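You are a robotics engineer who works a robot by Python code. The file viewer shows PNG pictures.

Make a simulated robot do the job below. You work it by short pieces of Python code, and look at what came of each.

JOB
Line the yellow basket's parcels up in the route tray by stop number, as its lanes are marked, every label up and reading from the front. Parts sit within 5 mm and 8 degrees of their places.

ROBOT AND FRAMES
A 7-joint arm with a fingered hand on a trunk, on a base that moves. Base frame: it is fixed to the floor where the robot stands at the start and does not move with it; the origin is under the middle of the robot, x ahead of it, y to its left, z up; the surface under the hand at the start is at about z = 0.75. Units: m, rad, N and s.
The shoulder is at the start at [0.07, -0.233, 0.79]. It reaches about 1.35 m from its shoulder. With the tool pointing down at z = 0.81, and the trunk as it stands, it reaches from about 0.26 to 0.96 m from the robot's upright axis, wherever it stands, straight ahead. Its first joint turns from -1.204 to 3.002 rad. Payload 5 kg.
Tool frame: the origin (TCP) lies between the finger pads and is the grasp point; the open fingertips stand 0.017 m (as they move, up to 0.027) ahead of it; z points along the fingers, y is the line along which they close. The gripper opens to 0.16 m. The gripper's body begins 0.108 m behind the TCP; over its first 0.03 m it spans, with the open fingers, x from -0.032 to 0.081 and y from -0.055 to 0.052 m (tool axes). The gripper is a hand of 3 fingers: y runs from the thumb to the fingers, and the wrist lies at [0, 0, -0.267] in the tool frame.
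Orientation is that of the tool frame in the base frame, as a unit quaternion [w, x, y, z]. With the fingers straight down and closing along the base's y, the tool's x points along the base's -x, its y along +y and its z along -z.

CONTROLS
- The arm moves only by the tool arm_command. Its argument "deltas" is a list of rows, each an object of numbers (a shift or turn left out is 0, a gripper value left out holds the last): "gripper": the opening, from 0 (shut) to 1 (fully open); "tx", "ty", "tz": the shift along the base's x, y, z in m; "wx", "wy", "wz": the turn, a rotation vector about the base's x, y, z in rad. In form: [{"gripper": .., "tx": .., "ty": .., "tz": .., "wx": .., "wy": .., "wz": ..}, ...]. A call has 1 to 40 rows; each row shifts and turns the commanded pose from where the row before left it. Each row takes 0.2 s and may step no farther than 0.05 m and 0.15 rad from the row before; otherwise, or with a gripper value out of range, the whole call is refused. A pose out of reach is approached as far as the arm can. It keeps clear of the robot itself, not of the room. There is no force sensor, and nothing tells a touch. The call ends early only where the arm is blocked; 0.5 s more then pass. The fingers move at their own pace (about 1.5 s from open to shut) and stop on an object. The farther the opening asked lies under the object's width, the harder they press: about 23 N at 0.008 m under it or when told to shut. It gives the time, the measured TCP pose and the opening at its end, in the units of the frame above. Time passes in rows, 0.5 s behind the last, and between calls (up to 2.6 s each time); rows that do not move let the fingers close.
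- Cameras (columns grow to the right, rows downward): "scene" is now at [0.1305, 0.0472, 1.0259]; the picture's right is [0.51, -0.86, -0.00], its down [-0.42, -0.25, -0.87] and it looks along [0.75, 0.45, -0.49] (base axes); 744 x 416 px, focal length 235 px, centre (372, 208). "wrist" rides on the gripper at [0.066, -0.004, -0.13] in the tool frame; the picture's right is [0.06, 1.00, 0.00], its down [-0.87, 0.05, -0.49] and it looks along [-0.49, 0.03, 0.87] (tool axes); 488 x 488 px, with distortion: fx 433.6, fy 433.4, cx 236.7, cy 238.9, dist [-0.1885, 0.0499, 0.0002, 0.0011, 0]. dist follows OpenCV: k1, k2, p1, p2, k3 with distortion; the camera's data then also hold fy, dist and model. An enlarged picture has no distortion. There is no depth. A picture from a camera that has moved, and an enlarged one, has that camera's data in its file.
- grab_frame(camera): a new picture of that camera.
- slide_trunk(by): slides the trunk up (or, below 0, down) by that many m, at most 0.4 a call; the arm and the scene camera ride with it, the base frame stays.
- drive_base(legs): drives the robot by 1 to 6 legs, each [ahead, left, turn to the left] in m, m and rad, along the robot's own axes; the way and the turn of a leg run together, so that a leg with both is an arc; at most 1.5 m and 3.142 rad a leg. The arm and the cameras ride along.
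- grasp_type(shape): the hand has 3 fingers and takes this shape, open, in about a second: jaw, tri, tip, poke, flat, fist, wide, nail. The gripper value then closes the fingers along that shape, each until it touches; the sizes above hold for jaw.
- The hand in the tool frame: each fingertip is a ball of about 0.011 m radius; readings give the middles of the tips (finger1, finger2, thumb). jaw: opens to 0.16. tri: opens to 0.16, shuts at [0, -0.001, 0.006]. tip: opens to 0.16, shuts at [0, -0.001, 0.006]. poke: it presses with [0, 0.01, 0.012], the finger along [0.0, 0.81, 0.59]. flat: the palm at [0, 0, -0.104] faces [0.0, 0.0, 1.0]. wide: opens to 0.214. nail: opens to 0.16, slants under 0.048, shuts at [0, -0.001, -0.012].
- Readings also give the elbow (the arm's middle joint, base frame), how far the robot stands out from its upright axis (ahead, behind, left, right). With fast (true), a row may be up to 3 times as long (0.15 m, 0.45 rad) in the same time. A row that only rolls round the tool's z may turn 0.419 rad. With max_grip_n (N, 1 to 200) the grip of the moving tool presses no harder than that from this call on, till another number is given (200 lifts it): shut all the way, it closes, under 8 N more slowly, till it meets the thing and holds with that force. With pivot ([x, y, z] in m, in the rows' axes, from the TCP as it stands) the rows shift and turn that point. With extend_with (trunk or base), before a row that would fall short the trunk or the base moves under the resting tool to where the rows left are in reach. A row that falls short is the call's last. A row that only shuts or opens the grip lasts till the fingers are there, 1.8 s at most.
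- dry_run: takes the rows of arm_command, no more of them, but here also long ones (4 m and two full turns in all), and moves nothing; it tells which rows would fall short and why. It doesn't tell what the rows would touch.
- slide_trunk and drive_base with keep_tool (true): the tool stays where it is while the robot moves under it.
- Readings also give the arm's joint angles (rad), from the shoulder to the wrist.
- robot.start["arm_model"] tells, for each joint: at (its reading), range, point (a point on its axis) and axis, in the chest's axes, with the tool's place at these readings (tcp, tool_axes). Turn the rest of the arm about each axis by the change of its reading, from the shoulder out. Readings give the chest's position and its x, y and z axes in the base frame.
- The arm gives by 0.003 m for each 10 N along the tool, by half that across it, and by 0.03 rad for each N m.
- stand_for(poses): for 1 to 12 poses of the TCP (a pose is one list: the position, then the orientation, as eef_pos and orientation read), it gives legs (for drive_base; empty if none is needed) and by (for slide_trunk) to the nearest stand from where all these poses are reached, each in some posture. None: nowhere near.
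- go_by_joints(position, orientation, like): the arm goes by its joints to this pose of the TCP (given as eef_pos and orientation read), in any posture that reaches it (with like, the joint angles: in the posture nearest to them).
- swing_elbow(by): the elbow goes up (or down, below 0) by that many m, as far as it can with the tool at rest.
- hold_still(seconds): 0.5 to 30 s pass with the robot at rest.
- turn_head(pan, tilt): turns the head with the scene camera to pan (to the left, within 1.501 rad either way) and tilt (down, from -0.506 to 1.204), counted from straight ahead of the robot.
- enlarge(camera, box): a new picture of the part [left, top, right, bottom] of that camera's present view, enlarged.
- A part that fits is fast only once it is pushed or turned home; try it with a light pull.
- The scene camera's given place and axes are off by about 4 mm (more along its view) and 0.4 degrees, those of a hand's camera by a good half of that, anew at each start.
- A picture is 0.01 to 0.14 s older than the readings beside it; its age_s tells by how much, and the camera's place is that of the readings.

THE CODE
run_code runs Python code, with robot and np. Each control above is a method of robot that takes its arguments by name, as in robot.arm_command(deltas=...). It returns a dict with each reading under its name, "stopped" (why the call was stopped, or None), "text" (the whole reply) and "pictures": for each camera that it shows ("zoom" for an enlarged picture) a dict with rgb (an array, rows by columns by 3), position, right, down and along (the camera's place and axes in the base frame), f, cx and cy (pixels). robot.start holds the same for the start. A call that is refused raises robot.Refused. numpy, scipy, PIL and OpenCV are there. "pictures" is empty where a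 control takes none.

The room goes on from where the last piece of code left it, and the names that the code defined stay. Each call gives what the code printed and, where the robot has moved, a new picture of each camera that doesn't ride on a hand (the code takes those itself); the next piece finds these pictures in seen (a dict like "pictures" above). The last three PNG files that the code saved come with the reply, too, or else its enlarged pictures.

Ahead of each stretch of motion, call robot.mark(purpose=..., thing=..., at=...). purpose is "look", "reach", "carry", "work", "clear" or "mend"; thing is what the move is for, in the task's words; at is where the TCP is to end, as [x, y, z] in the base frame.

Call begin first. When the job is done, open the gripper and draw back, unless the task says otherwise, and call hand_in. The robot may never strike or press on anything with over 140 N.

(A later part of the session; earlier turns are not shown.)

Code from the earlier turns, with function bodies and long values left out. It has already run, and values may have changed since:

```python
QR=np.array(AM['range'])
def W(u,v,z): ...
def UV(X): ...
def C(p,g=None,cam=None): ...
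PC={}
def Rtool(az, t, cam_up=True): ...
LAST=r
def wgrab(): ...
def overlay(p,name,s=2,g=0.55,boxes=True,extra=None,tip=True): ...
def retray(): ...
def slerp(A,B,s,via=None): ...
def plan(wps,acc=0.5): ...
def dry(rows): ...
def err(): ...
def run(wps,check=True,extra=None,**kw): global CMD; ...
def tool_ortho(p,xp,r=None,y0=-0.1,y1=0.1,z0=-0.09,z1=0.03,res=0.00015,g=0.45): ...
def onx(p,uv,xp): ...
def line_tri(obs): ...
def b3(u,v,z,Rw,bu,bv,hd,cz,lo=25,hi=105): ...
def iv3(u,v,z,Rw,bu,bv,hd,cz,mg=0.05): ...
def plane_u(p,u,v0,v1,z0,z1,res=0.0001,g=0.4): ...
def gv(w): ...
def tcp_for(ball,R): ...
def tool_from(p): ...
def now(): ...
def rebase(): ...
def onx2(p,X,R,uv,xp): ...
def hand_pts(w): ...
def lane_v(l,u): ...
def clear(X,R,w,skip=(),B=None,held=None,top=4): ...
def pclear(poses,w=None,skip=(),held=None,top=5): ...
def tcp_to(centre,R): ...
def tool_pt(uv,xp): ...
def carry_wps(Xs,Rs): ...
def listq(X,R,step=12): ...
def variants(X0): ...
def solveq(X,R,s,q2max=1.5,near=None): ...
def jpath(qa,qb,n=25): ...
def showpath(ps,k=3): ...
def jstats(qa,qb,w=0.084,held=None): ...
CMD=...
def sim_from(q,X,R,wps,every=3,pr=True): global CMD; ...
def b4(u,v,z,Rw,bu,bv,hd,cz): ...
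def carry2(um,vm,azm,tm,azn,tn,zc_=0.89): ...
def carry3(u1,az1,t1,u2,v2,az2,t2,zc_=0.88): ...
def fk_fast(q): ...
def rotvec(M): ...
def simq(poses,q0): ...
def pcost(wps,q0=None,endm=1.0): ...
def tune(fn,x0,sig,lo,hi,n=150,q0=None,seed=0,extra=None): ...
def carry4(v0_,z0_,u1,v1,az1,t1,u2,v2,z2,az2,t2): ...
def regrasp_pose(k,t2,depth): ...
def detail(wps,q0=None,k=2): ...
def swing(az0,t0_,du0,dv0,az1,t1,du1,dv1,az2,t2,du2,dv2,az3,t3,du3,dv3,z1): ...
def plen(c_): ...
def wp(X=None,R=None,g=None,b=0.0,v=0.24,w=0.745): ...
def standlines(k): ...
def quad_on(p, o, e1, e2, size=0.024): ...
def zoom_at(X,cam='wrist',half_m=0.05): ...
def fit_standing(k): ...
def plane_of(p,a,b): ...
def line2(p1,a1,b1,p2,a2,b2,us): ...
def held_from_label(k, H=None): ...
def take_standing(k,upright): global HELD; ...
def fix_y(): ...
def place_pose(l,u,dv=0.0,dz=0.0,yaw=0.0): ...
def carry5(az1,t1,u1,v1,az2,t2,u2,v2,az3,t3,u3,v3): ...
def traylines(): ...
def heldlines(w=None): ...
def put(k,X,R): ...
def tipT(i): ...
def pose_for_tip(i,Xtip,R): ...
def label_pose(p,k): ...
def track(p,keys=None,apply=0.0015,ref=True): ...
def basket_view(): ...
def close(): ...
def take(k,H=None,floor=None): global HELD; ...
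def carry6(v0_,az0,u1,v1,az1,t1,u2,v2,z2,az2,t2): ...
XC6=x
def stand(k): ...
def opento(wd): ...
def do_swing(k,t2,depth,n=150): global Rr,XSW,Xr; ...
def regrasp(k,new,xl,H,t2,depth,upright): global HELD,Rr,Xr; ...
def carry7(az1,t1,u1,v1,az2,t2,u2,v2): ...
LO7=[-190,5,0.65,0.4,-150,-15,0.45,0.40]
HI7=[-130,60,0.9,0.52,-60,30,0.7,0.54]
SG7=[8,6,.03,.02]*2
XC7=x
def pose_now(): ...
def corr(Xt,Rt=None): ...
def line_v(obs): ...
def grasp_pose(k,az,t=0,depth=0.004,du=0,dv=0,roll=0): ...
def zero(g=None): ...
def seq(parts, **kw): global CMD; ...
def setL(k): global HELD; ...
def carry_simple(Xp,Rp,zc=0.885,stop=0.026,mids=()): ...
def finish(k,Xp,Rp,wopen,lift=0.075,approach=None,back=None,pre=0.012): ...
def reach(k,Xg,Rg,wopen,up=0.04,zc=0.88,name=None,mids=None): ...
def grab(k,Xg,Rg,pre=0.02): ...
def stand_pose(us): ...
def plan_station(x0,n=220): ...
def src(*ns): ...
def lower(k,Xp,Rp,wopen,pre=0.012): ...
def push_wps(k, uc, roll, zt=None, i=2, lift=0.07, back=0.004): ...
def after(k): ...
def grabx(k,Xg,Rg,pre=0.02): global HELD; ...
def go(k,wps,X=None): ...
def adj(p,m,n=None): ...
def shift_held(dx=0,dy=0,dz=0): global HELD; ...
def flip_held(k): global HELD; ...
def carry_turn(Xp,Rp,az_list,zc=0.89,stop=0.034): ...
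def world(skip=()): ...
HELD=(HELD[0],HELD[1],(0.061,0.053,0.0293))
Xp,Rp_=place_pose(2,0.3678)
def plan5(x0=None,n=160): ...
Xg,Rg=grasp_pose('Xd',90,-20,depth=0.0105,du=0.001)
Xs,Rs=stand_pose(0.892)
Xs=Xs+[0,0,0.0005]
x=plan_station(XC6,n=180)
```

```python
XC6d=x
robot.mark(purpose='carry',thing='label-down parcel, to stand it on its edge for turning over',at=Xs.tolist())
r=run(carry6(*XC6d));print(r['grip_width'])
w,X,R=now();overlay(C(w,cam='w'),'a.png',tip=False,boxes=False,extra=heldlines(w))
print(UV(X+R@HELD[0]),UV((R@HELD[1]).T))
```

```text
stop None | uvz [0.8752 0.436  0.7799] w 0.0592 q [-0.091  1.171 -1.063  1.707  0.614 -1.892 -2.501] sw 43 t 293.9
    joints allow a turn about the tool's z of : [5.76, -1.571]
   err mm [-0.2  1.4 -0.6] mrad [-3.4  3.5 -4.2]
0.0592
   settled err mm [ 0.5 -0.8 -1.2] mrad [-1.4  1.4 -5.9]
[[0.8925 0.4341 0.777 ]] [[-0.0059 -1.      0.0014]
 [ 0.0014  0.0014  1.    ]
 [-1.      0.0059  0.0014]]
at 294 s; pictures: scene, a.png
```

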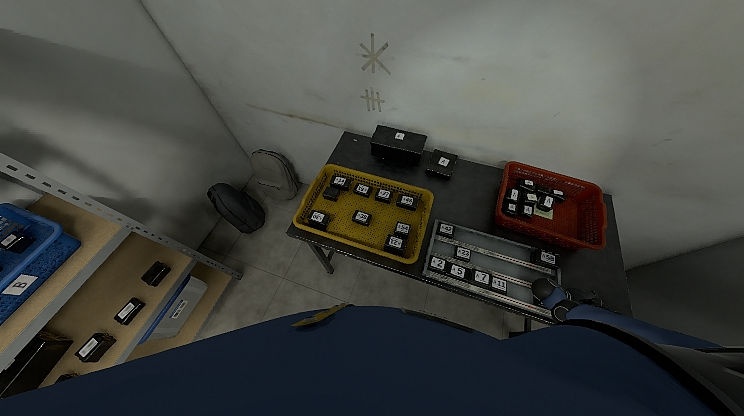

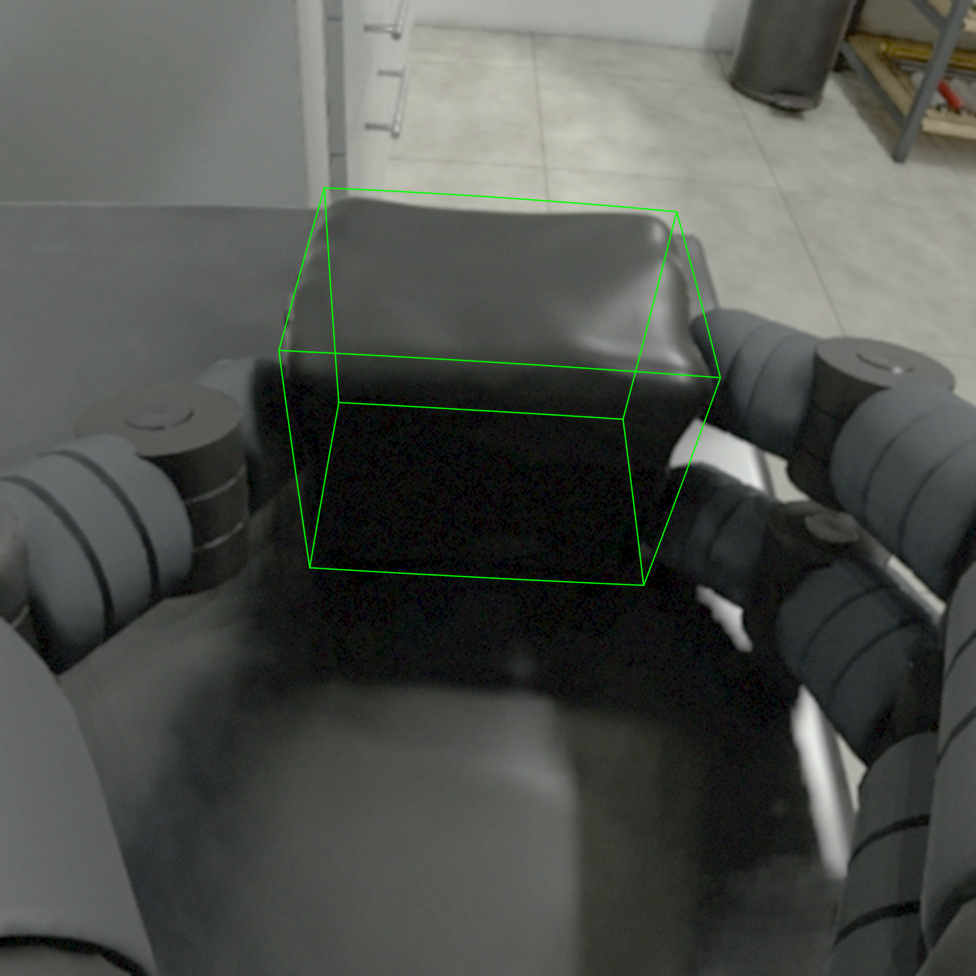

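```python
stand('Xd')
Xr,Rr=regrasp_pose('Xd',72,0.0095);o=simq([(Xr+[0,0,d],Rr,0) for d in np.linspace(0.07,0,6)],[0.089,1.326,-1.309,0.798,-0.435,1.758,1.524]);print(UV(Xr),o[-1],QR.T)
assert o[-1][2]<0.001
robot.mark(purpose='clear',thing='standing parcel',at=(CMD[0]+[0,0,0.06]).tolist())
opento(PC['Xd']['L']+0.019)
xl=do_swing('Xd',72,0.0095)
```

```text
Xd stands at [0.8923 0.4346 0.7772]
[[0.9109 0.4346 0.7809]] (array([ 0.1516,  1.1339, -1.412 ,  0.474 , -0.303 ,  1.8634,  1.6216]), np.float64(21.122810825448735), np.float64(1.204827675745702e-05)) [[-1.1519 -0.4014 -2.5656  0.0349 -1.4661 -2.0071 -3.002 ]
 [ 2.9671  2.5656  2.5656  2.5133  1.4661  2.0071  3.002 ]]
stop None | uvz [0.8753 0.436  0.7794] w 0.0816 q [-0.091  1.171 -1.063  1.707  0.614 -1.89  -2.501] sw 43 t 295.1
    joints allow a turn about the tool's z of : [5.76, -1.571]
[  16.634   72.402   -0.016   -0.019   34.097   39.797   -0.027   -0.024  -78.674   -0.649   -0.048    0.02  -155.763   26.621   -0.048   -0.034    0.858] (np.float64(5.248802745819869), 40, np.float64(0.2883706104053428), np.float64(0.0002634041854252779), array([-0.004 ,  1.3325, -1.2028,  0.7942, -0.2875,  1.7387,  1.6761]))
[(24.4, 'Xd', 'f2', 34), (68.8, 'table', 'f2', 0), (72.8, '18', 'palm', 0), (73.6, 'sidewall', 'palm', 0), (89.0, 'rail1', 'palm', 0)]
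stop None | uvz [0.9097 0.4348 0.8501] w 0.0818 q [ 0.223  1.319 -1.473  0.756 -0.611  1.77   1.342] sw 22 t 307.1
    joints allow a turn about the tool's z of : [1.92, -5.934]
   err mm [-1.2  0.3 -0.8] mrad [  3.8 -12.   -1.8]
   settled err mm [ 0.5  0.9 -1.5] mrad [  2.9 -11.6   1. ]
label centre [0.915  0.4345 0.7757] yaw -0.0 roll -1.4 res 1.55 expected [0.9147 0.4346 0.778 ]
at 307 s; pictures: scene, a.png, b.png
```

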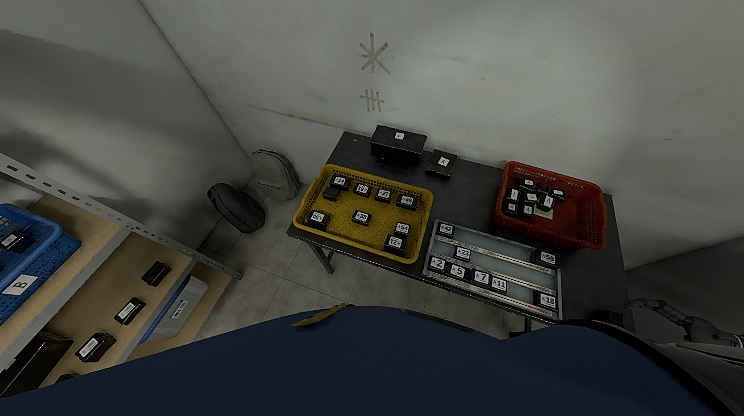

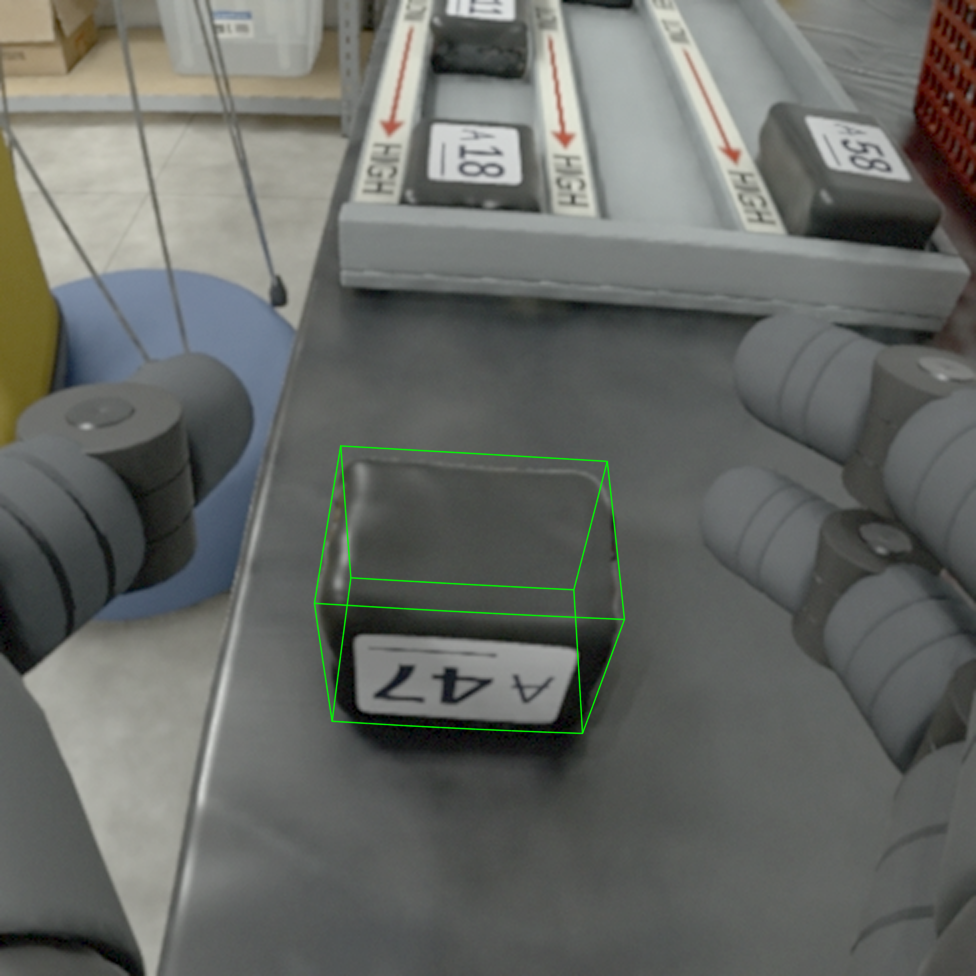

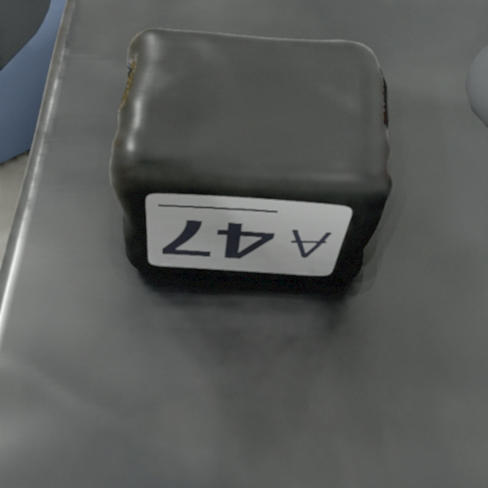

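```python
regrasp('Xd','47',xl,0.046,72,0.0098,False)
print(LAST['grip_width'],HELD)
```

```text
[(2.7, 'table', 'f2'), (7.4, '47', 'f2'), (141.6, 'red', 'f1m'), (155.8, 'sidewall', 'f1')]
stop None | uvz [0.9111 0.4341 0.7786] w 0.059 q [ 0.192  1.129 -1.478  0.466 -0.412  1.862  1.504] sw 20 t 310.8
    joints allow a turn about the tool's z of : [1.571, -5.411]
   err mm [ 0.7 -0.5 -2.3] mrad [  3.8 -12.   -1.4]
[[0.0147, 0.0402, 0.0066], [-0.0147, 0.0404, 0.0068], [0.0003, -0.041, 0.0055]]
[ 0.0061 -0.0003  0.0195]
label vs model: mm [0.5 1.1 0.8] deg [-0.1  0.3 -1.1] res 0.6
0.059 (array([ 0.0061, -0.0003,  0.0195]), array([[ 0.0028, -0.9472, -0.3207],
       [-1.    , -0.0028, -0.0002],
       [-0.0007,  0.3207, -0.9472]]), (0.0638, 0.054, 0.046))
at 311 s; pictures: scene, a.png
```

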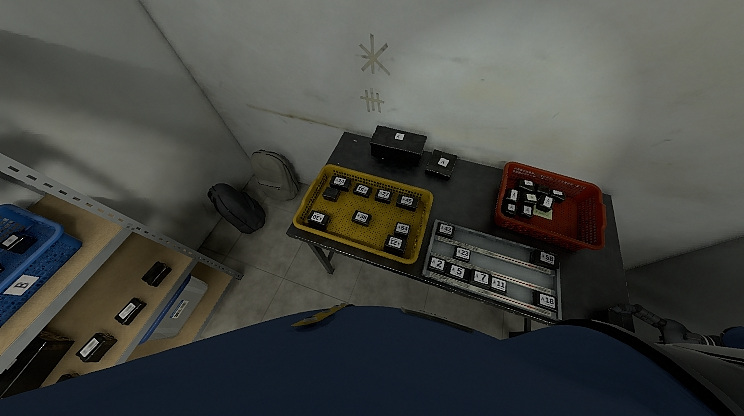

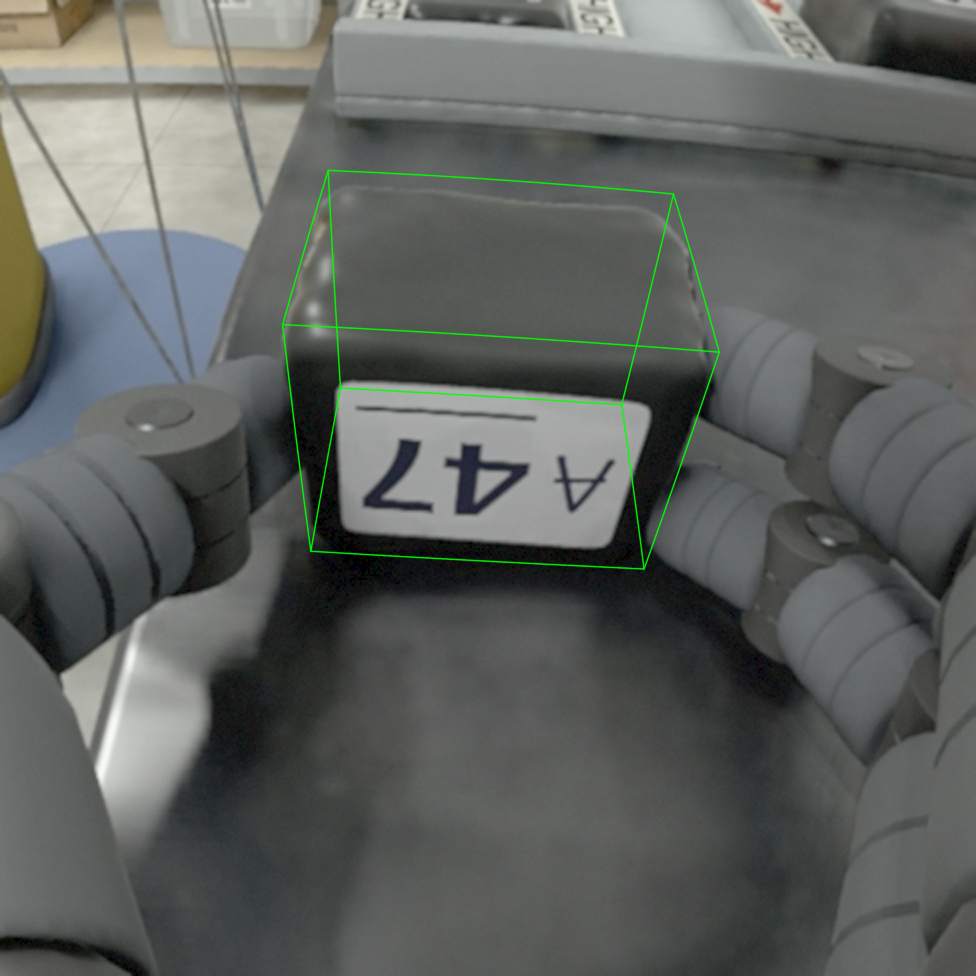

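```python
shift_held(dy=0.0012,dz=0.0012);HELD=(HELD[0],HELD[1],(0.063,0.053,0.045));PC['47'].update(loff=np.array([0.0005,0.0]),L=0.063,H=0.045)
Xp,Rp_=place_pose(3,0.4095);print(UV(Rp_.T),clear(Xp,Rp_,0.072,held=HELD,top=6));print(LO7,HI7)
def plan7(n=160):
    u,v,_=UV(Xp)[0];x0=np.r_[XC7[:6],0.80+(u-0.80)*0.45,0.44+(v-0.44)*0.4]
    lo=LO7.copy();hi=HI7.copy();lo[6]=min(u,lo[6]);hi[7]=0.6
    x,b=tune(carry7,x0,SG7,lo,hi,n=n,extra=lambda c_:plen(c_));print(np.round(x,3),b[:5])
    rows,poses=plan(carry7(*x));print(dry(rows),pclear(poses[3:],w=LAST['grip_width'],held=HELD));return x
x=plan7();detail(carry7(*x),k=4)
```

```text
[[ 0.007  -0.9471 -0.3207]
 [-1.     -0.0073 -0.0002]
 [-0.0022  0.3207 -0.9472]] [(-0.0, 'trayfloor', 'held'), (3.5, 'backwall', 'held'), (3.5, 'rail3', 'held'), (9.2, 'table', 'held'), (21.7, '42', 'f1'), (24.1, '23', 'f1')]
[-190, 5, 0.65, 0.4, -150, -15, 0.45, 0.4] [-130, 60, 0.9, 0.52, -60, 30, 0.7, 0.54]
[-158.401   43.254    0.807    0.443 -129.564    4.394    0.624    0.507] (np.float64(4.542871732015193), 21, np.float64(0.2201370699022529), np.float64(0.00026597099338991533), array([ 0.7792,  1.1561, -1.5117,  2.1064, -0.8602, -0.8677,  0.8912]))
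None [(3.8, 'backwall', 'held', 17), (11.4, 'rail3', 'held', 17), (22.0, 'trayfloor', 'held', 17), (27.2, '23', 'held', 17), (29.9, '18', 'held', 6)]
0 [0.91 0.43 0.79] [-0.95  0.   -0.31] [ 0.19  1.15 -1.48  0.51 -0.43  1.86  1.5 ] 20 0.000
4 [0.86 0.44 0.85] [-0.83 -0.15 -0.54] [ 0.48  1.48 -1.64  1.14 -0.59  1.31  1.36] 28 0.000
8 [0.75 0.46 0.87] [-0.45 -0.23 -0.86] [ 0.71  1.63 -1.56  1.69 -0.82  0.48  1.3 ] 48 0.000
12 [0.62 0.51 0.87] [-0.05 -0.05 -1.  ] [ 0.78  1.51 -1.47  2.05 -0.97 -0.28  1.38] 63 0.000
16 [0.47 0.57 0.86] [ 0.01  0.22 -0.97] [ 0.82  1.27 -1.48  2.16 -1.   -0.72  1.14] 74 0.000
20 [0.41 0.59 0.82] [-0.    0.32 -0.95] [ 0.78  1.16 -1.51  2.11 -0.86 -0.87  0.89] 75 0.000
20 [0.41 0.59 0.82] [-0.    0.32 -0.95] [ 0.78  1.16 -1.51  2.11 -0.86 -0.87  0.89] 75 0.000
at 311 s; pictures: scene
```

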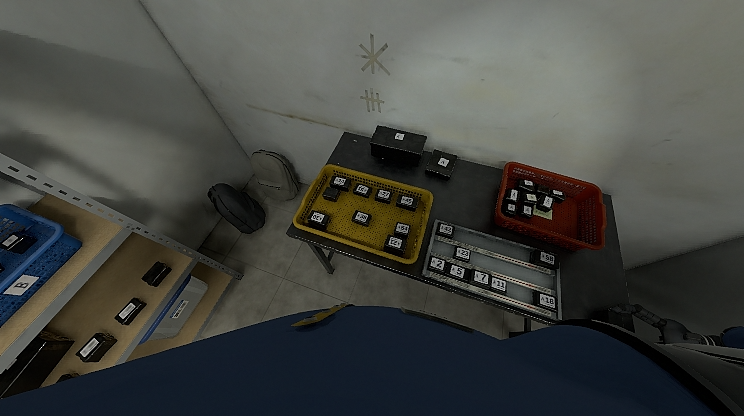

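```python
XC7b=x;wps=carry7(*x);wps[-1]['X']=Xp+[0,0,0.031]
w=go('47',wps);print(LAST['grip_width'])
```

```text
(np.float64(2.186102198055613), 21, np.float64(0.2153845780528174), np.float64(0.00029898562136662307), array([ 0.7894,  1.1612, -1.5067,  2.1208, -0.8873, -0.8655,  0.9135])) [(10.0, 'backwall', 'held', 17), (19.9, 'rail3', 'held', 17), (27.4, '23', 'held', 17), (29.7, '18', 'held', 7), (31.0, 'trayfloor', 'held', 17)]
stop None | uvz [0.4096 0.5903 0.8322] w 0.0586 q [ 0.639  1.166 -1.323  2.126 -0.913 -0.881  0.864] sw 80 t 316.0
    joints allow a turn about the tool's z of : [2.269, -3.84]
   err mm [ 0.5  1.1 -0.7] mrad [4.6 4.1 3.6]
   settled err mm [ 1.  -1.3 -0.9] mrad [3.8 2.5 4.1]
label vs model: mm [ 0.5 -0.4 -0.1] deg [-1.  -0.3 -1.1] res 0.49
held centre [0.4104 0.5897 0.8128]
0.0586
at 316 s; pictures: scene, a.png
```

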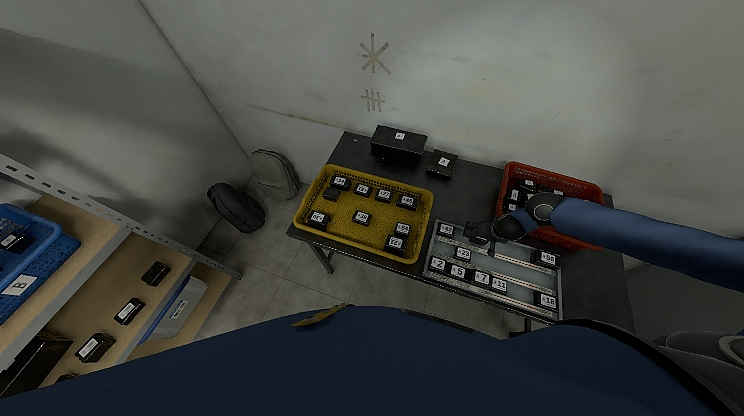

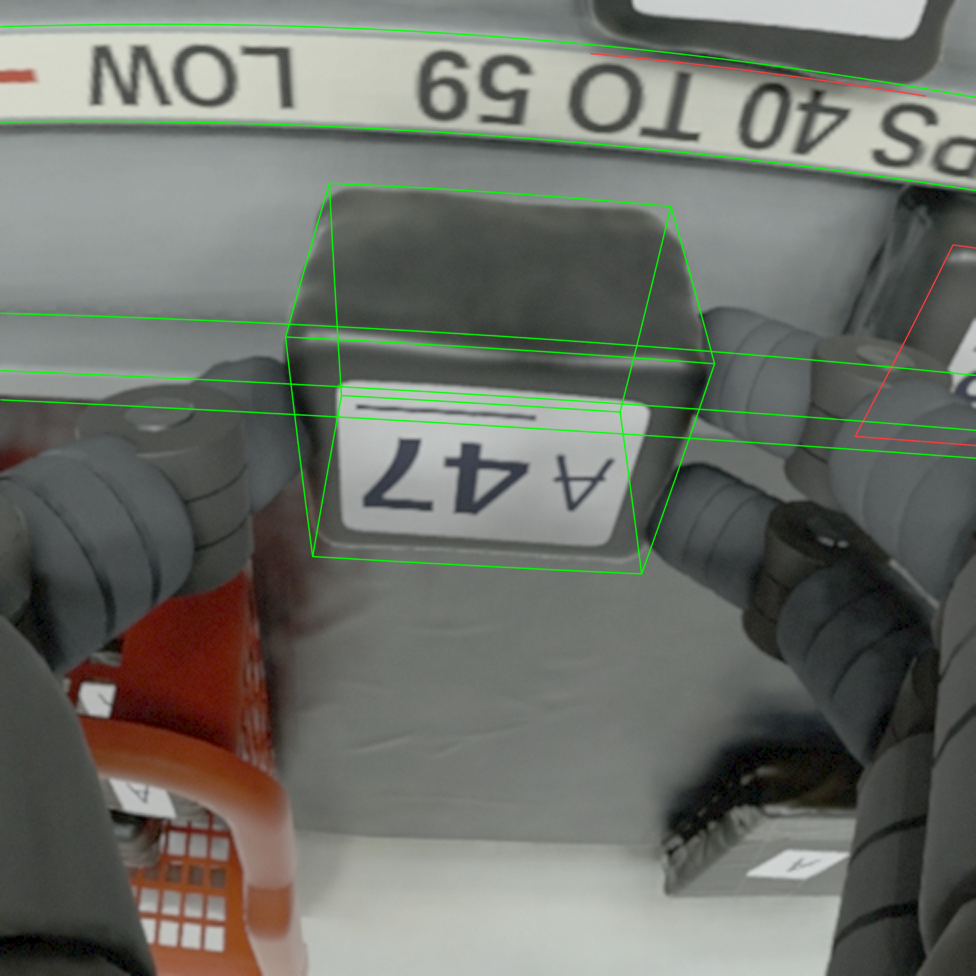

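```python
finish('47',Xp,Rp_,0.073,lift=0.07)
```

```text
corr mm [-0.9  0.8  0.9]
stop None | uvz [0.4086 0.5897 0.8019] w 0.0586 q [ 0.625  1.148 -1.361  2.079 -0.824 -0.887  0.796] sw 78 t 317.2
    joints allow a turn about the tool's z of : [2.269, -3.84]
   err mm [ 0.3 -0.4 -0.8] mrad [6.2 6.3 5.6]
[[0.0147, 0.0402, 0.0066], [-0.0147, 0.0404, 0.0068], [0.0003, -0.041, 0.0055]]
47 put at [0.4097 0.5904 0.7825] yaw 0.5
stop None | uvz [0.4077 0.5911 0.8707] w 0.0726 q [ 0.693  1.185 -1.307  2.187 -1.037 -0.86   0.972] sw 82 t 319.6
    joints allow a turn about the tool's z of : [2.094, -4.014]
   err mm [-0.6  1.  -2. ] mrad [9.  7.  8.4]
[[0.0147, 0.0472, 0.0066], [-0.0151, 0.0471, 0.0072], [0.0008, -0.0476, 0.005]]
   settled err mm [ 0.8 -1.8 -2.3] mrad [9.2 6.9 9.5]
common [-0. -0.] {'47': ([-0.4, -1.9], np.float64(-0.0))}
  moved 47
47 u 0.3778..0.4408 dv -2.5 yaw 0.4
at 320 s; pictures: scene, a.png
```

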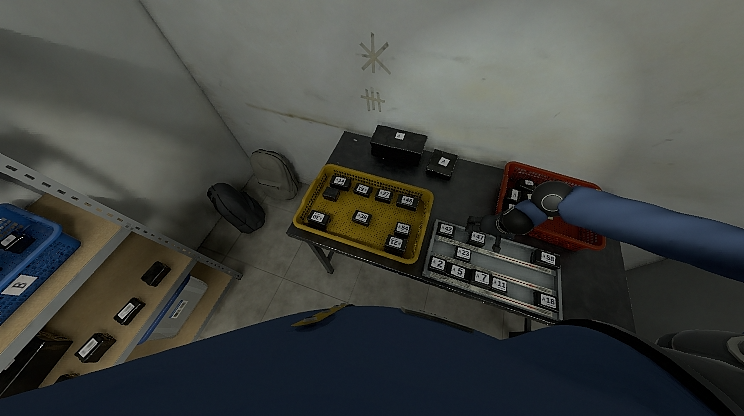

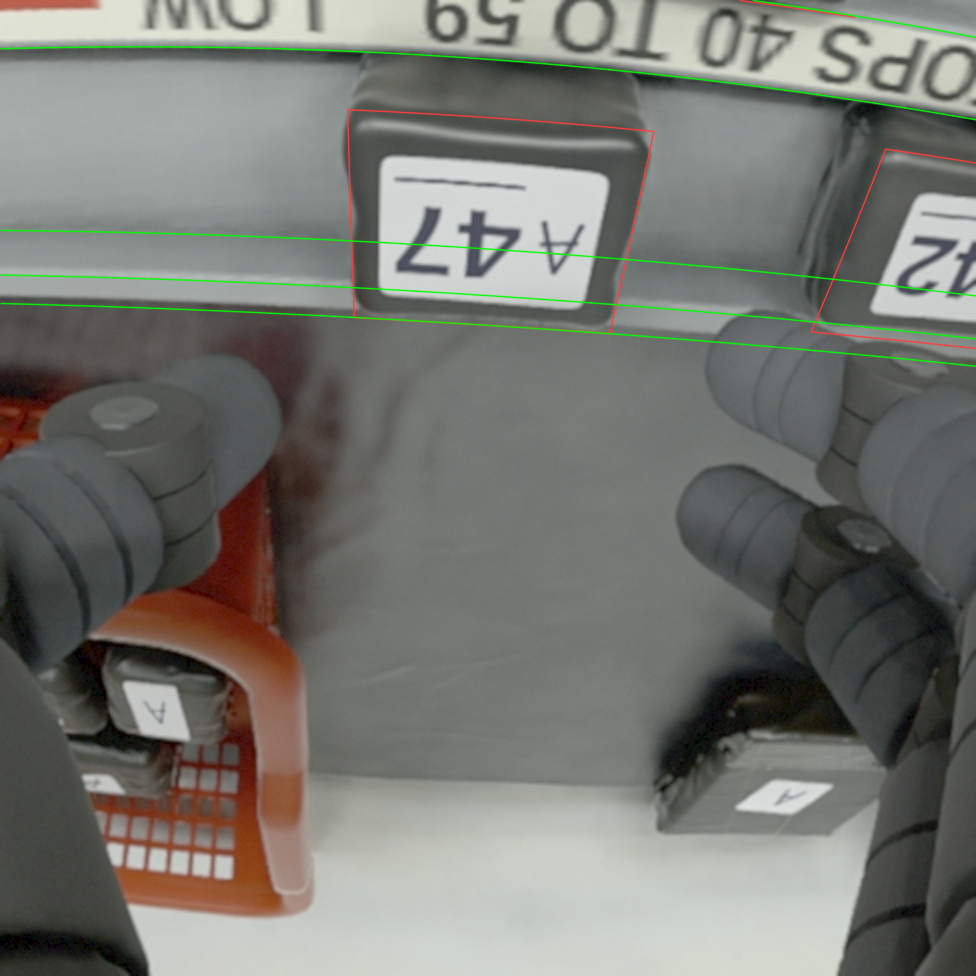

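```python
sv={k:dict(v) for k,v in PC.items()}
PC['38'].update(u=0.682,v=0.512,z=0.7925,tray=True,yaw=0)
print(clear(W(0.875,0.435,0.779),Rtool(0,70),0.09,top=5))
PC.clear();PC.update(sv)
Xg,Rg=grasp_pose('38',-90,0,depth=0.009);print(clear(Xg,Rg,0.092,top=5))
o=reach('38',Xg,Rg,0.092,up=0.045,zc=0.87)
```

```text
[(0.9, 'table', 'f2'), (9.5, '38', 'palm'), (10.0, 'sidewall', 'palm'), (10.2, '18', 'palm'), (24.1, 'rail1', 'palm')]
[(6.8, '38', 'th'), (10.3, 'bfloor', 'f1'), (13.8, 'table', 'f1'), (54.7, '30', 'f1'), (70.1, '21', 'th')]
(np.float64(2.4265220903167295), 14, np.float64(0.2825445974646248), np.float64(0.00017475210865151093), array([ 1.1017,  0.2132, -1.6675,  1.618 , -1.396 , -0.4687,  1.6848])) [(29.2, '38', 'th', 13), (31.1, 'hR', 'f1', 4), (42.8, 'rimR', 'f1', 4), (50.4, '47', 'th', 2), (55.3, 'bfloor', 'f1', 13)]
stop None | uvz [-0.0757  0.5318  0.8253] w 0.0929 q [ 1.295  0.176 -1.946  1.672 -1.171 -0.325  1.78 ] sw 81 t 322.9
    joints allow a turn about the tool's z of : [1.222, -5.061]
   err mm [-0.4 -0.7 -1.5] mrad [6.8 5.8 5. ]
[[-0.1317  0.5173  0.8191]
 [-0.132   0.5486  0.8189]
 [-0.0168  0.5301  0.8198]]
   settled err mm [ 0.7 -1.  -2.3] mrad [6.  6.2 2.2]
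common [ 0. -0.] {'38': ([0.0, -0.8], np.float64(-0.0))}
at 323 s; pictures: scene, a.png
```

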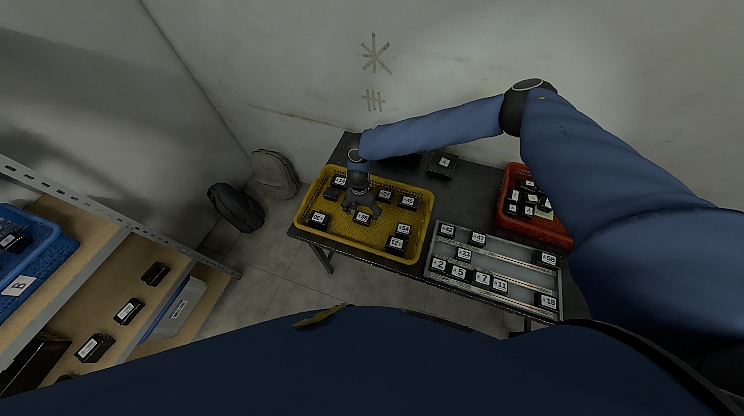

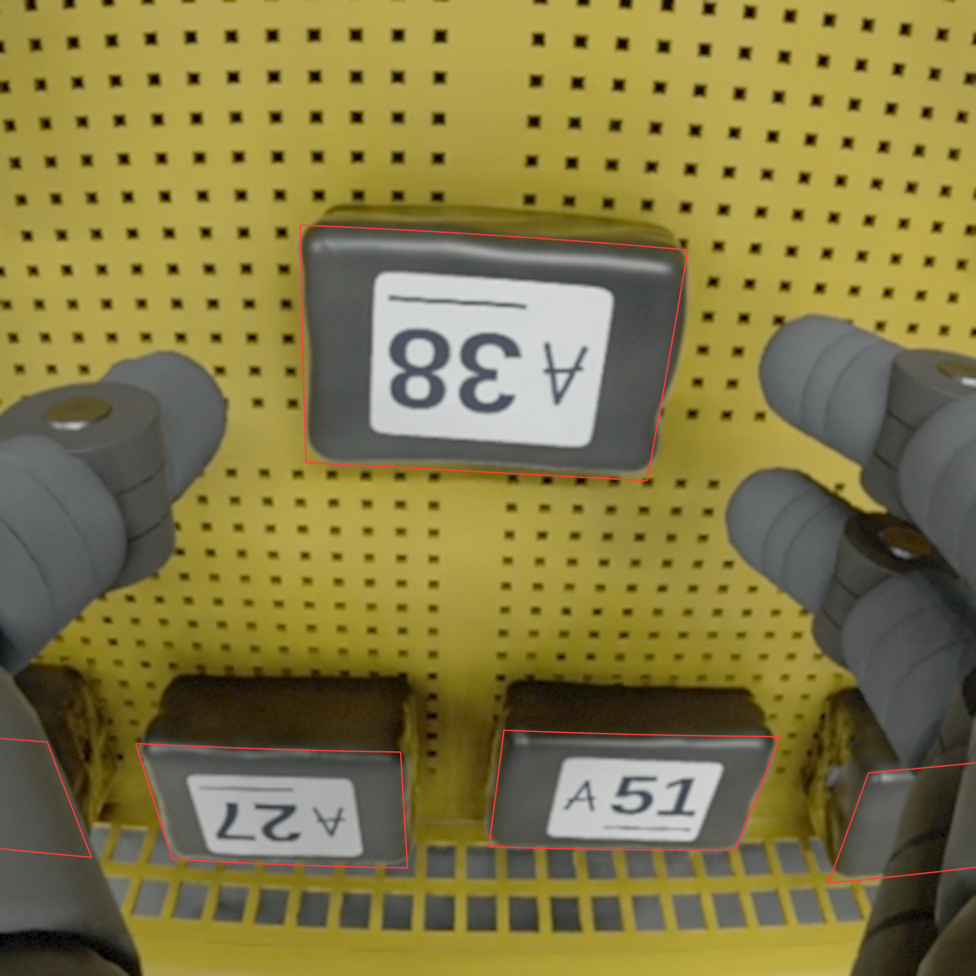

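```python
PC['38']['v']-=0.0005
Xg,Rg=grasp_pose('38',-90,0,depth=0.009)
grab('38',Xg,Rg);print(LAST['grip_width'],HELD,PC['38']['loff'])
HELD=(HELD[0],HELD[1],(HELD[2][0],0.053,HELD[2][2]))
L=PC['38']['L'];Xp,Rp_=place_pose(2,0.7225-0.030-L/2);print(clear(Xp,Rp_,L+0.005,held=HELD,top=7))
assert 0.070<LAST['grip_width']<0.08
w=go('38',carry_simple(Xp,Rp_,zc=0.88,stop=0.03));print(LAST['grip_width'])
```

```text
corr mm [-0.5  1.   2.1]
stop None | uvz [-0.0762  0.5335  0.7835] w 0.0746 q [ 1.251  0.159 -1.977  1.6   -1.122 -0.337  1.728] sw 81 t 325.8
    joints allow a turn about the tool's z of : [1.396, -5.061]
   err mm [-0.4  0.7 -0.4] mrad [8.1 5.3 6.2]
[[0.0153, 0.048, 0.006], [-0.0153, 0.0479, 0.006], [0.0006, -0.0484, 0.0051]]
held [ 0.0002 -0.0002  0.014 ]
label vs model: mm [0.6 1.  0.4] deg [-0.1 -0.3 -0.5] res 0.33
0.0746 (array([ 0.0002, -0.0002,  0.014 ]), array([[ 0.0017, -1.    , -0.002 ],
       [-1.    , -0.0017,  0.0005],
       [-0.0005,  0.002 , -1.    ]]), (0.0786, 0.054, np.float64(0.03231114754411735))) [-0.0004  0.0003]
[(0.0, 'trayfloor', 'held'), (3.5, 'rail2', 'held'), (3.5, 'rail3', 'held'), (5.1, 'sidewall', 'th'), (9.2, 'table', 'held'), (25.6, '58', 'held'), (27.1, '18', 'held')]
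(np.float64(2.217536224366118), 22, np.float64(0.12007562248781789), np.float64(0.00023984313320972342), array([ 1.3464,  1.4851, -2.1966,  1.9824, -0.7658, -0.3273,  0.6247])) [(18.9, 'rail2', 'held', 18), (18.9, 'rail3', 'held', 18), (25.6, '58', 'held', 17), (26.7, 'hR', 'held', 6), (26.9, 'sidewall', 'th', 18)]
stop None | uvz [0.6532 0.5118 0.8175] w 0.0746 q [ 1.257  1.487 -2.103  1.99  -0.768 -0.344  0.621] sw 53 t 330.8
    joints allow a turn about the tool's z of : [2.269, -3.665]
   err mm [ 0.3 -0.5 -2.8] mrad [7.6 2.1 6.2]
   settled err mm [ 1.5 -3.7 -1.9] mrad [7.  2.  4.7]
label vs model: mm [0.6 1.3 0.4] deg [-0.1 -0.5 -0.5] res 0.3
held centre [0.6547 0.5084 0.8045]
0.0746
at 331 s; pictures: scene, a.png
```

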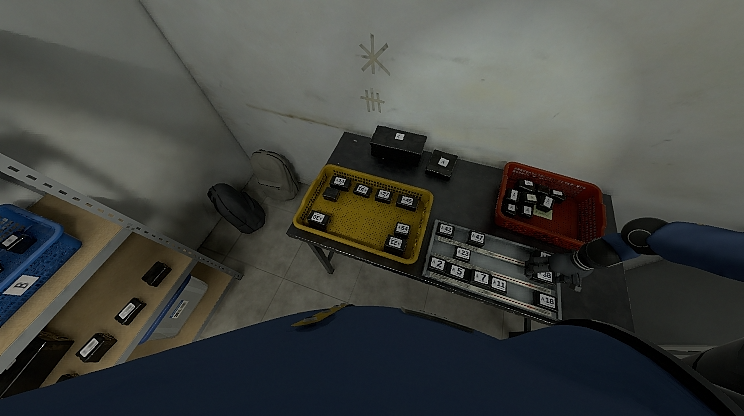

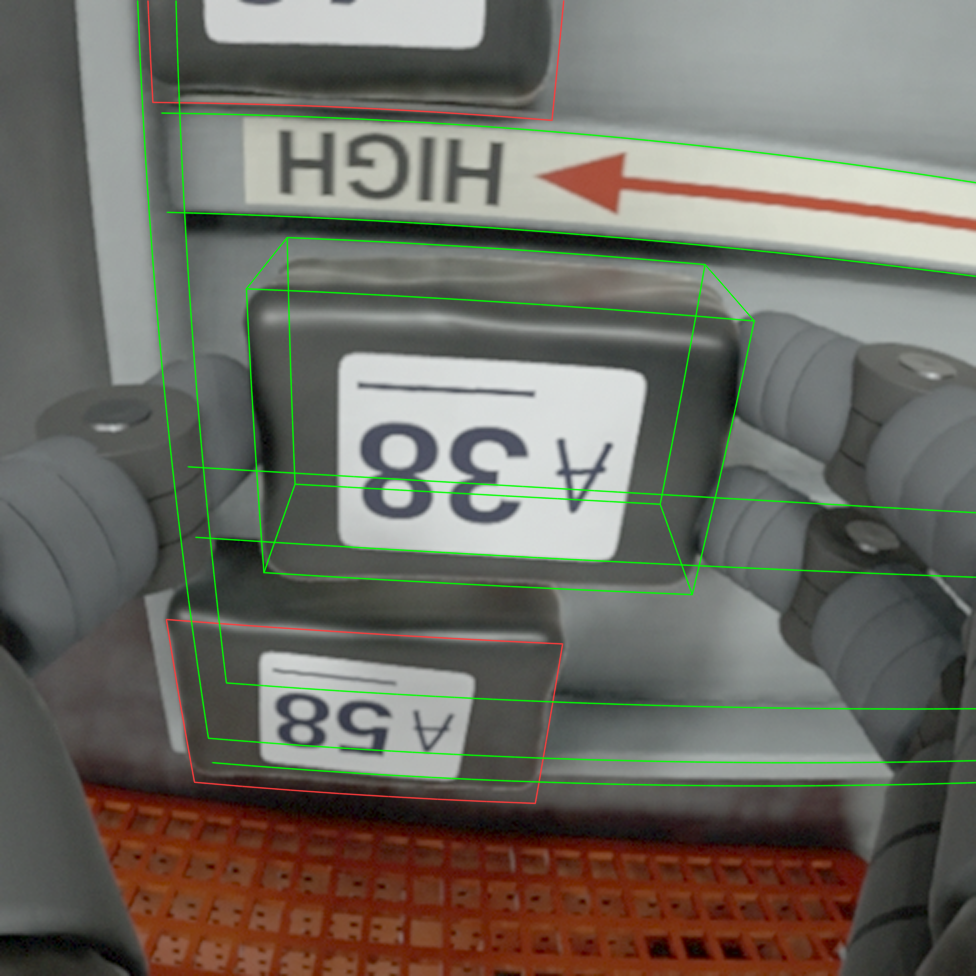

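```python
def do_push(k,uc,roll,zt,i,what,lift=0.07):
    wps,d=push_wps(k,uc,roll,zt=zt,i=i,lift=lift);wps[2]['b']=0;c=PC[k];s=np.sign(uc-c['u'])
    poses=plan(wps)[1];cl=pclear([(X+d,R,g) for X,R,g in poses],skip=(k,),w=LAST['grip_width']);b=pcost(wps);print(cl,b[:5])
    print([clear(X+d,R,LAST['grip_width'],top=1) for X,R,g in poses[:4]])
    assert cl[0][0]>1.5 and b[3]<0.001
    robot.mark(purpose='work',thing='parcel %s, %s'%(k,what),at=wps[2]['X'].tolist())
    seq([wps[:3]]);w,X,R=now();t=UV(X+R@(tipT(2) if i==2 else (tipT(0)+tipT(1))/2))[0];print('pusher',t)
    c['u']=t[0]+s*(0.011+c['L']/2);overlay(C(w,cam='w'),'b.png',extra=traylines(),tip=True)
    robot.mark(purpose='clear',thing='parcel '+k,at=wps[-1]['X'].tolist())
    seq([wps[3:]]);after(k)
shift_held(dy=0.0009)
L=PC['38']['L'];Xp,Rp_=place_pose(2,0.7225-0.030-L/2)
lower('38',Xp,Rp_,L+0.006)
do_push('38',0.7225-0.0012-L/2,9,0.783,0,'slide it to the high end of its lane')
```

```text
corr mm [-1.2  3.1  2. ]
stop None | uvz [0.6514 0.5138 0.7916] w 0.0746 q [ 1.215  1.442 -2.112  1.941 -0.719 -0.333  0.621] sw 51 t 332.1
    joints allow a turn about the tool's z of : [2.269, -3.665]
   err mm [-0.4 -0.5 -0.8] mrad [8.5 4.5 5. ]
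[[0.0153, 0.048, 0.006], [-0.0153, 0.0479, 0.006], [0.0006, -0.0484, 0.0051]]
38 put at [0.6524 0.5133 0.7775] yaw 0.3
stop None | uvz [0.6513 0.5136 0.7911] w 0.0835 q [ 1.213  1.442 -2.112  1.939 -0.716 -0.335  0.621] sw 50 t 333.0
    joints allow a turn about the tool's z of : [2.269, -3.665]
[[0.0149, 0.0522, 0.0062], [-0.0146, 0.0523, 0.0068], [-0.0004, -0.0536, 0.0052]] [[0.5992 0.4984 0.785 ]
 [0.5989 0.5279 0.7845]
 [0.7049 0.5144 0.7857]]
[(6.3, 'sidewall', 'th', 4), (7.2, 'rail3', 'f2', 2), (8.1, 'rail2', 'f1', 2), (11.8, 'trayfloor', 'f2', 2), (21.0, 'table', 'f2', 2)] (np.float64(1.1135753772825303), 11, np.float64(0.08583496889468412), np.float64(0.00015674421757402586), array([ 1.3263,  1.4903, -2.0601,  2.0509, -1.0266, -0.4522,  0.7627]))
[[(2.1, '38', 'f2')], [(2.0, '38', 'f2')], [(-2.2, '38', 'f2')], [(-11.6, '38', 'f2')]]
stop None | uvz [0.6812 0.5142 0.7979] w 0.0841 q [ 1.216  1.417 -2.096  1.948 -0.85  -0.463  0.7  ] sw 52 t 334.9
    joints allow a turn about the tool's z of : [2.269, -3.665]
   err mm [-0.5 -0.3 -0.8] mrad [ 3.7 10.3  3.5]
[[0.0146, 0.0534, 0.006], [-0.0145, 0.0534, 0.0072], [-0.0004, -0.0536, 0.0052]]
   settled err mm [ 0.8 -2.1 -0.8] mrad [3.9 7.4 4.6]
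pusher [0.6307 0.5122 0.7833]
stop None | uvz [0.6768 0.5139 0.8682] w 0.0841 q [ 1.279  1.503 -2.012  2.054 -1.014 -0.454  0.742] sw 60 t 336.2
    joints allow a turn about the tool's z of : [2.269, -3.665]
   err mm [-0.9 -0.7 -0.5] mrad [5.5 9.6 3.6]
[[0.0146, 0.0534, 0.006], [-0.0145, 0.0534, 0.0072], [-0.0004, -0.0536, 0.0052]]
   settled err mm [ 0.2 -1.1 -1.5] mrad [3.8 8.5 5.5]
common [ 0. -0.] {'38': ([0.9, -0.2], np.float64(0.1))}
  moved 38
38 u 0.6426..0.7212 dv 0.9 yaw 0.3
at 336 s; pictures: scene, b.png, a.png
```

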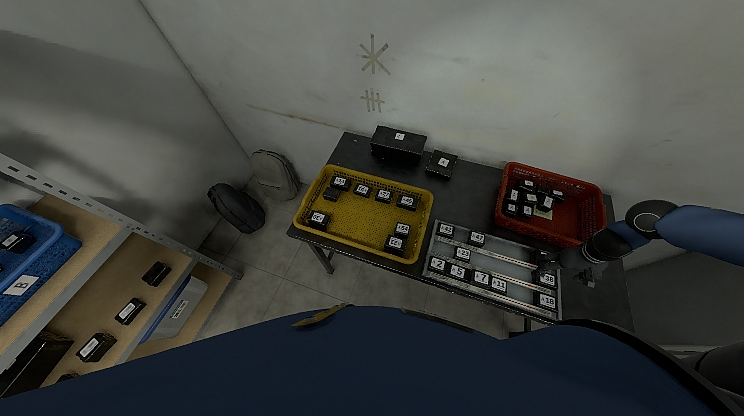

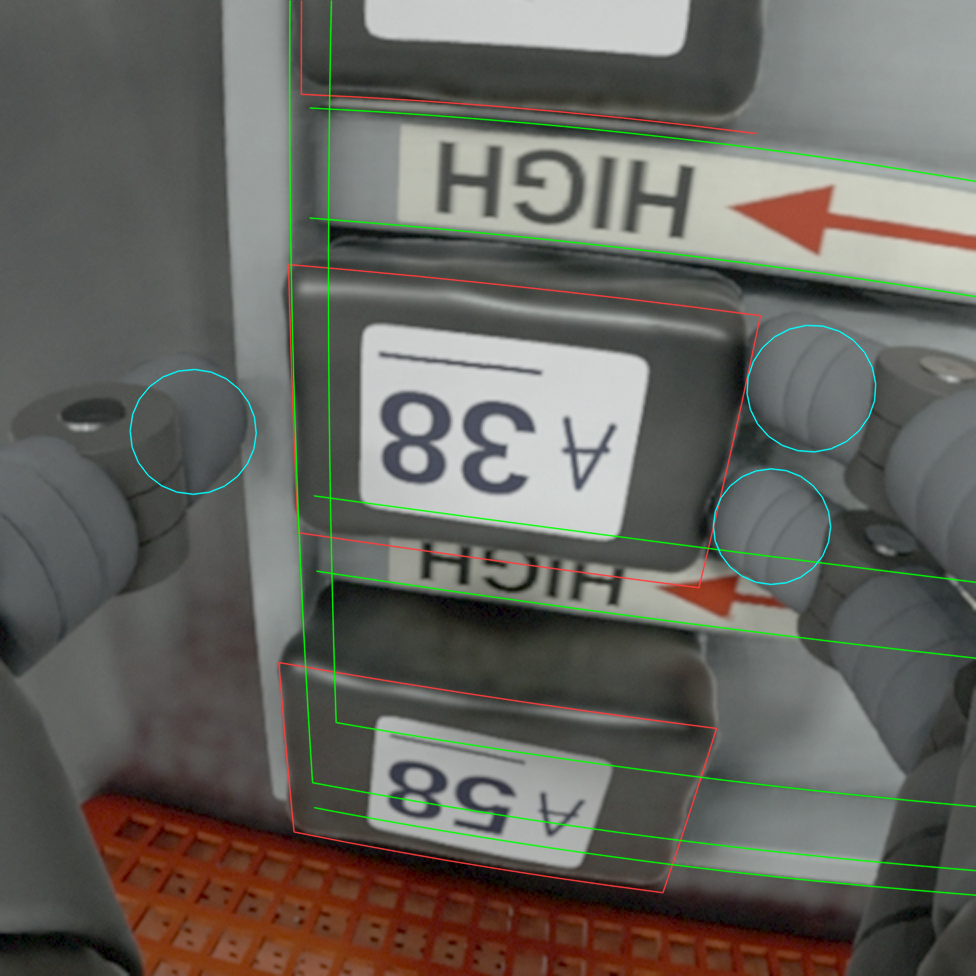

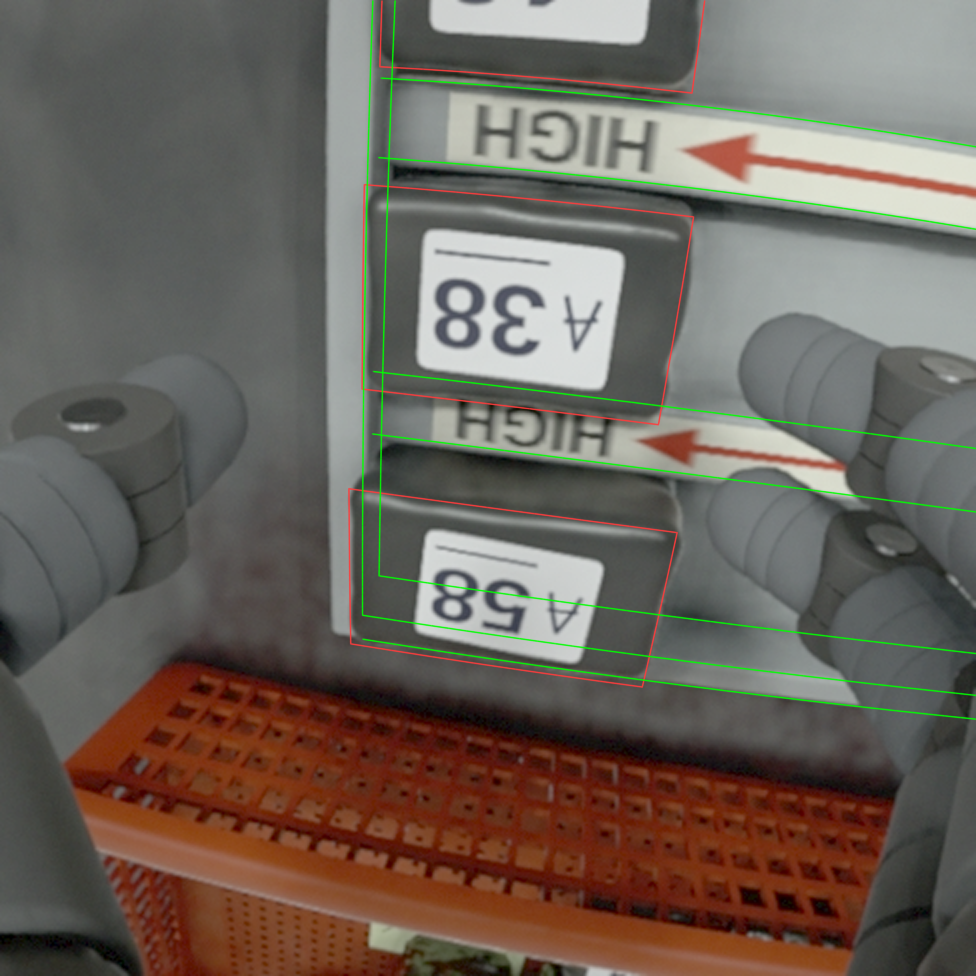

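```python
PC['Xa']['L']=0.067
Xg,Rg=grasp_pose('Xa',90,-20,depth=0.0095,du=0.0012);print(clear(Xg,Rg,0.078,top=5))
o=reach('Xa',Xg,Rg,0.078,up=0.05,zc=0.88,name='label-down parcel',mids=[wp(W(0.22,0.55,0.885),Rtool(0,0),b=0.05)])
```

```text
[(3.7, 'rimL', 'thm'), (4.1, 'Xa', 'th'), (5.8, 'wL', 'th'), (5.9, 'hL', 'thm'), (6.1, '14', 'f1')]
(np.float64(2.5800941312837473), 25, np.float64(0.18059882890019452), np.float64(0.0002878519793068157), array([ 1.3455, -0.2394, -2.1149,  0.833 , -1.1256,  0.4902, -1.753 ])) [(19.7, 'hL', 'th', 24), (23.8, 'rimL', 'th', 24), (28.6, 'Xa', 'f1', 24), (33.2, '14', 'f1', 24), (41.9, 'wL', 'th', 24)]
stop None | uvz [-0.2563  0.6049  0.8359] w 0.0777 q [ 1.379 -0.229 -2.161  0.892 -1.07   0.525 -1.702] sw 64 t 342.4
    joints allow a turn about the tool's z of : [5.061, -1.571]
   err mm [-2.5 -0.8 -2.5] mrad [-8.6 -0.1  4.8]
[[-0.2081  0.6188  0.8249]
 [-0.2068  0.5905  0.8351]
 [-0.3074  0.6014  0.831 ]]
   settled err mm [ 0.9 -0.9 -1.5] mrad [-8.2 -2.6  6.3]
at 342 s; pictures: scene, a.png
```

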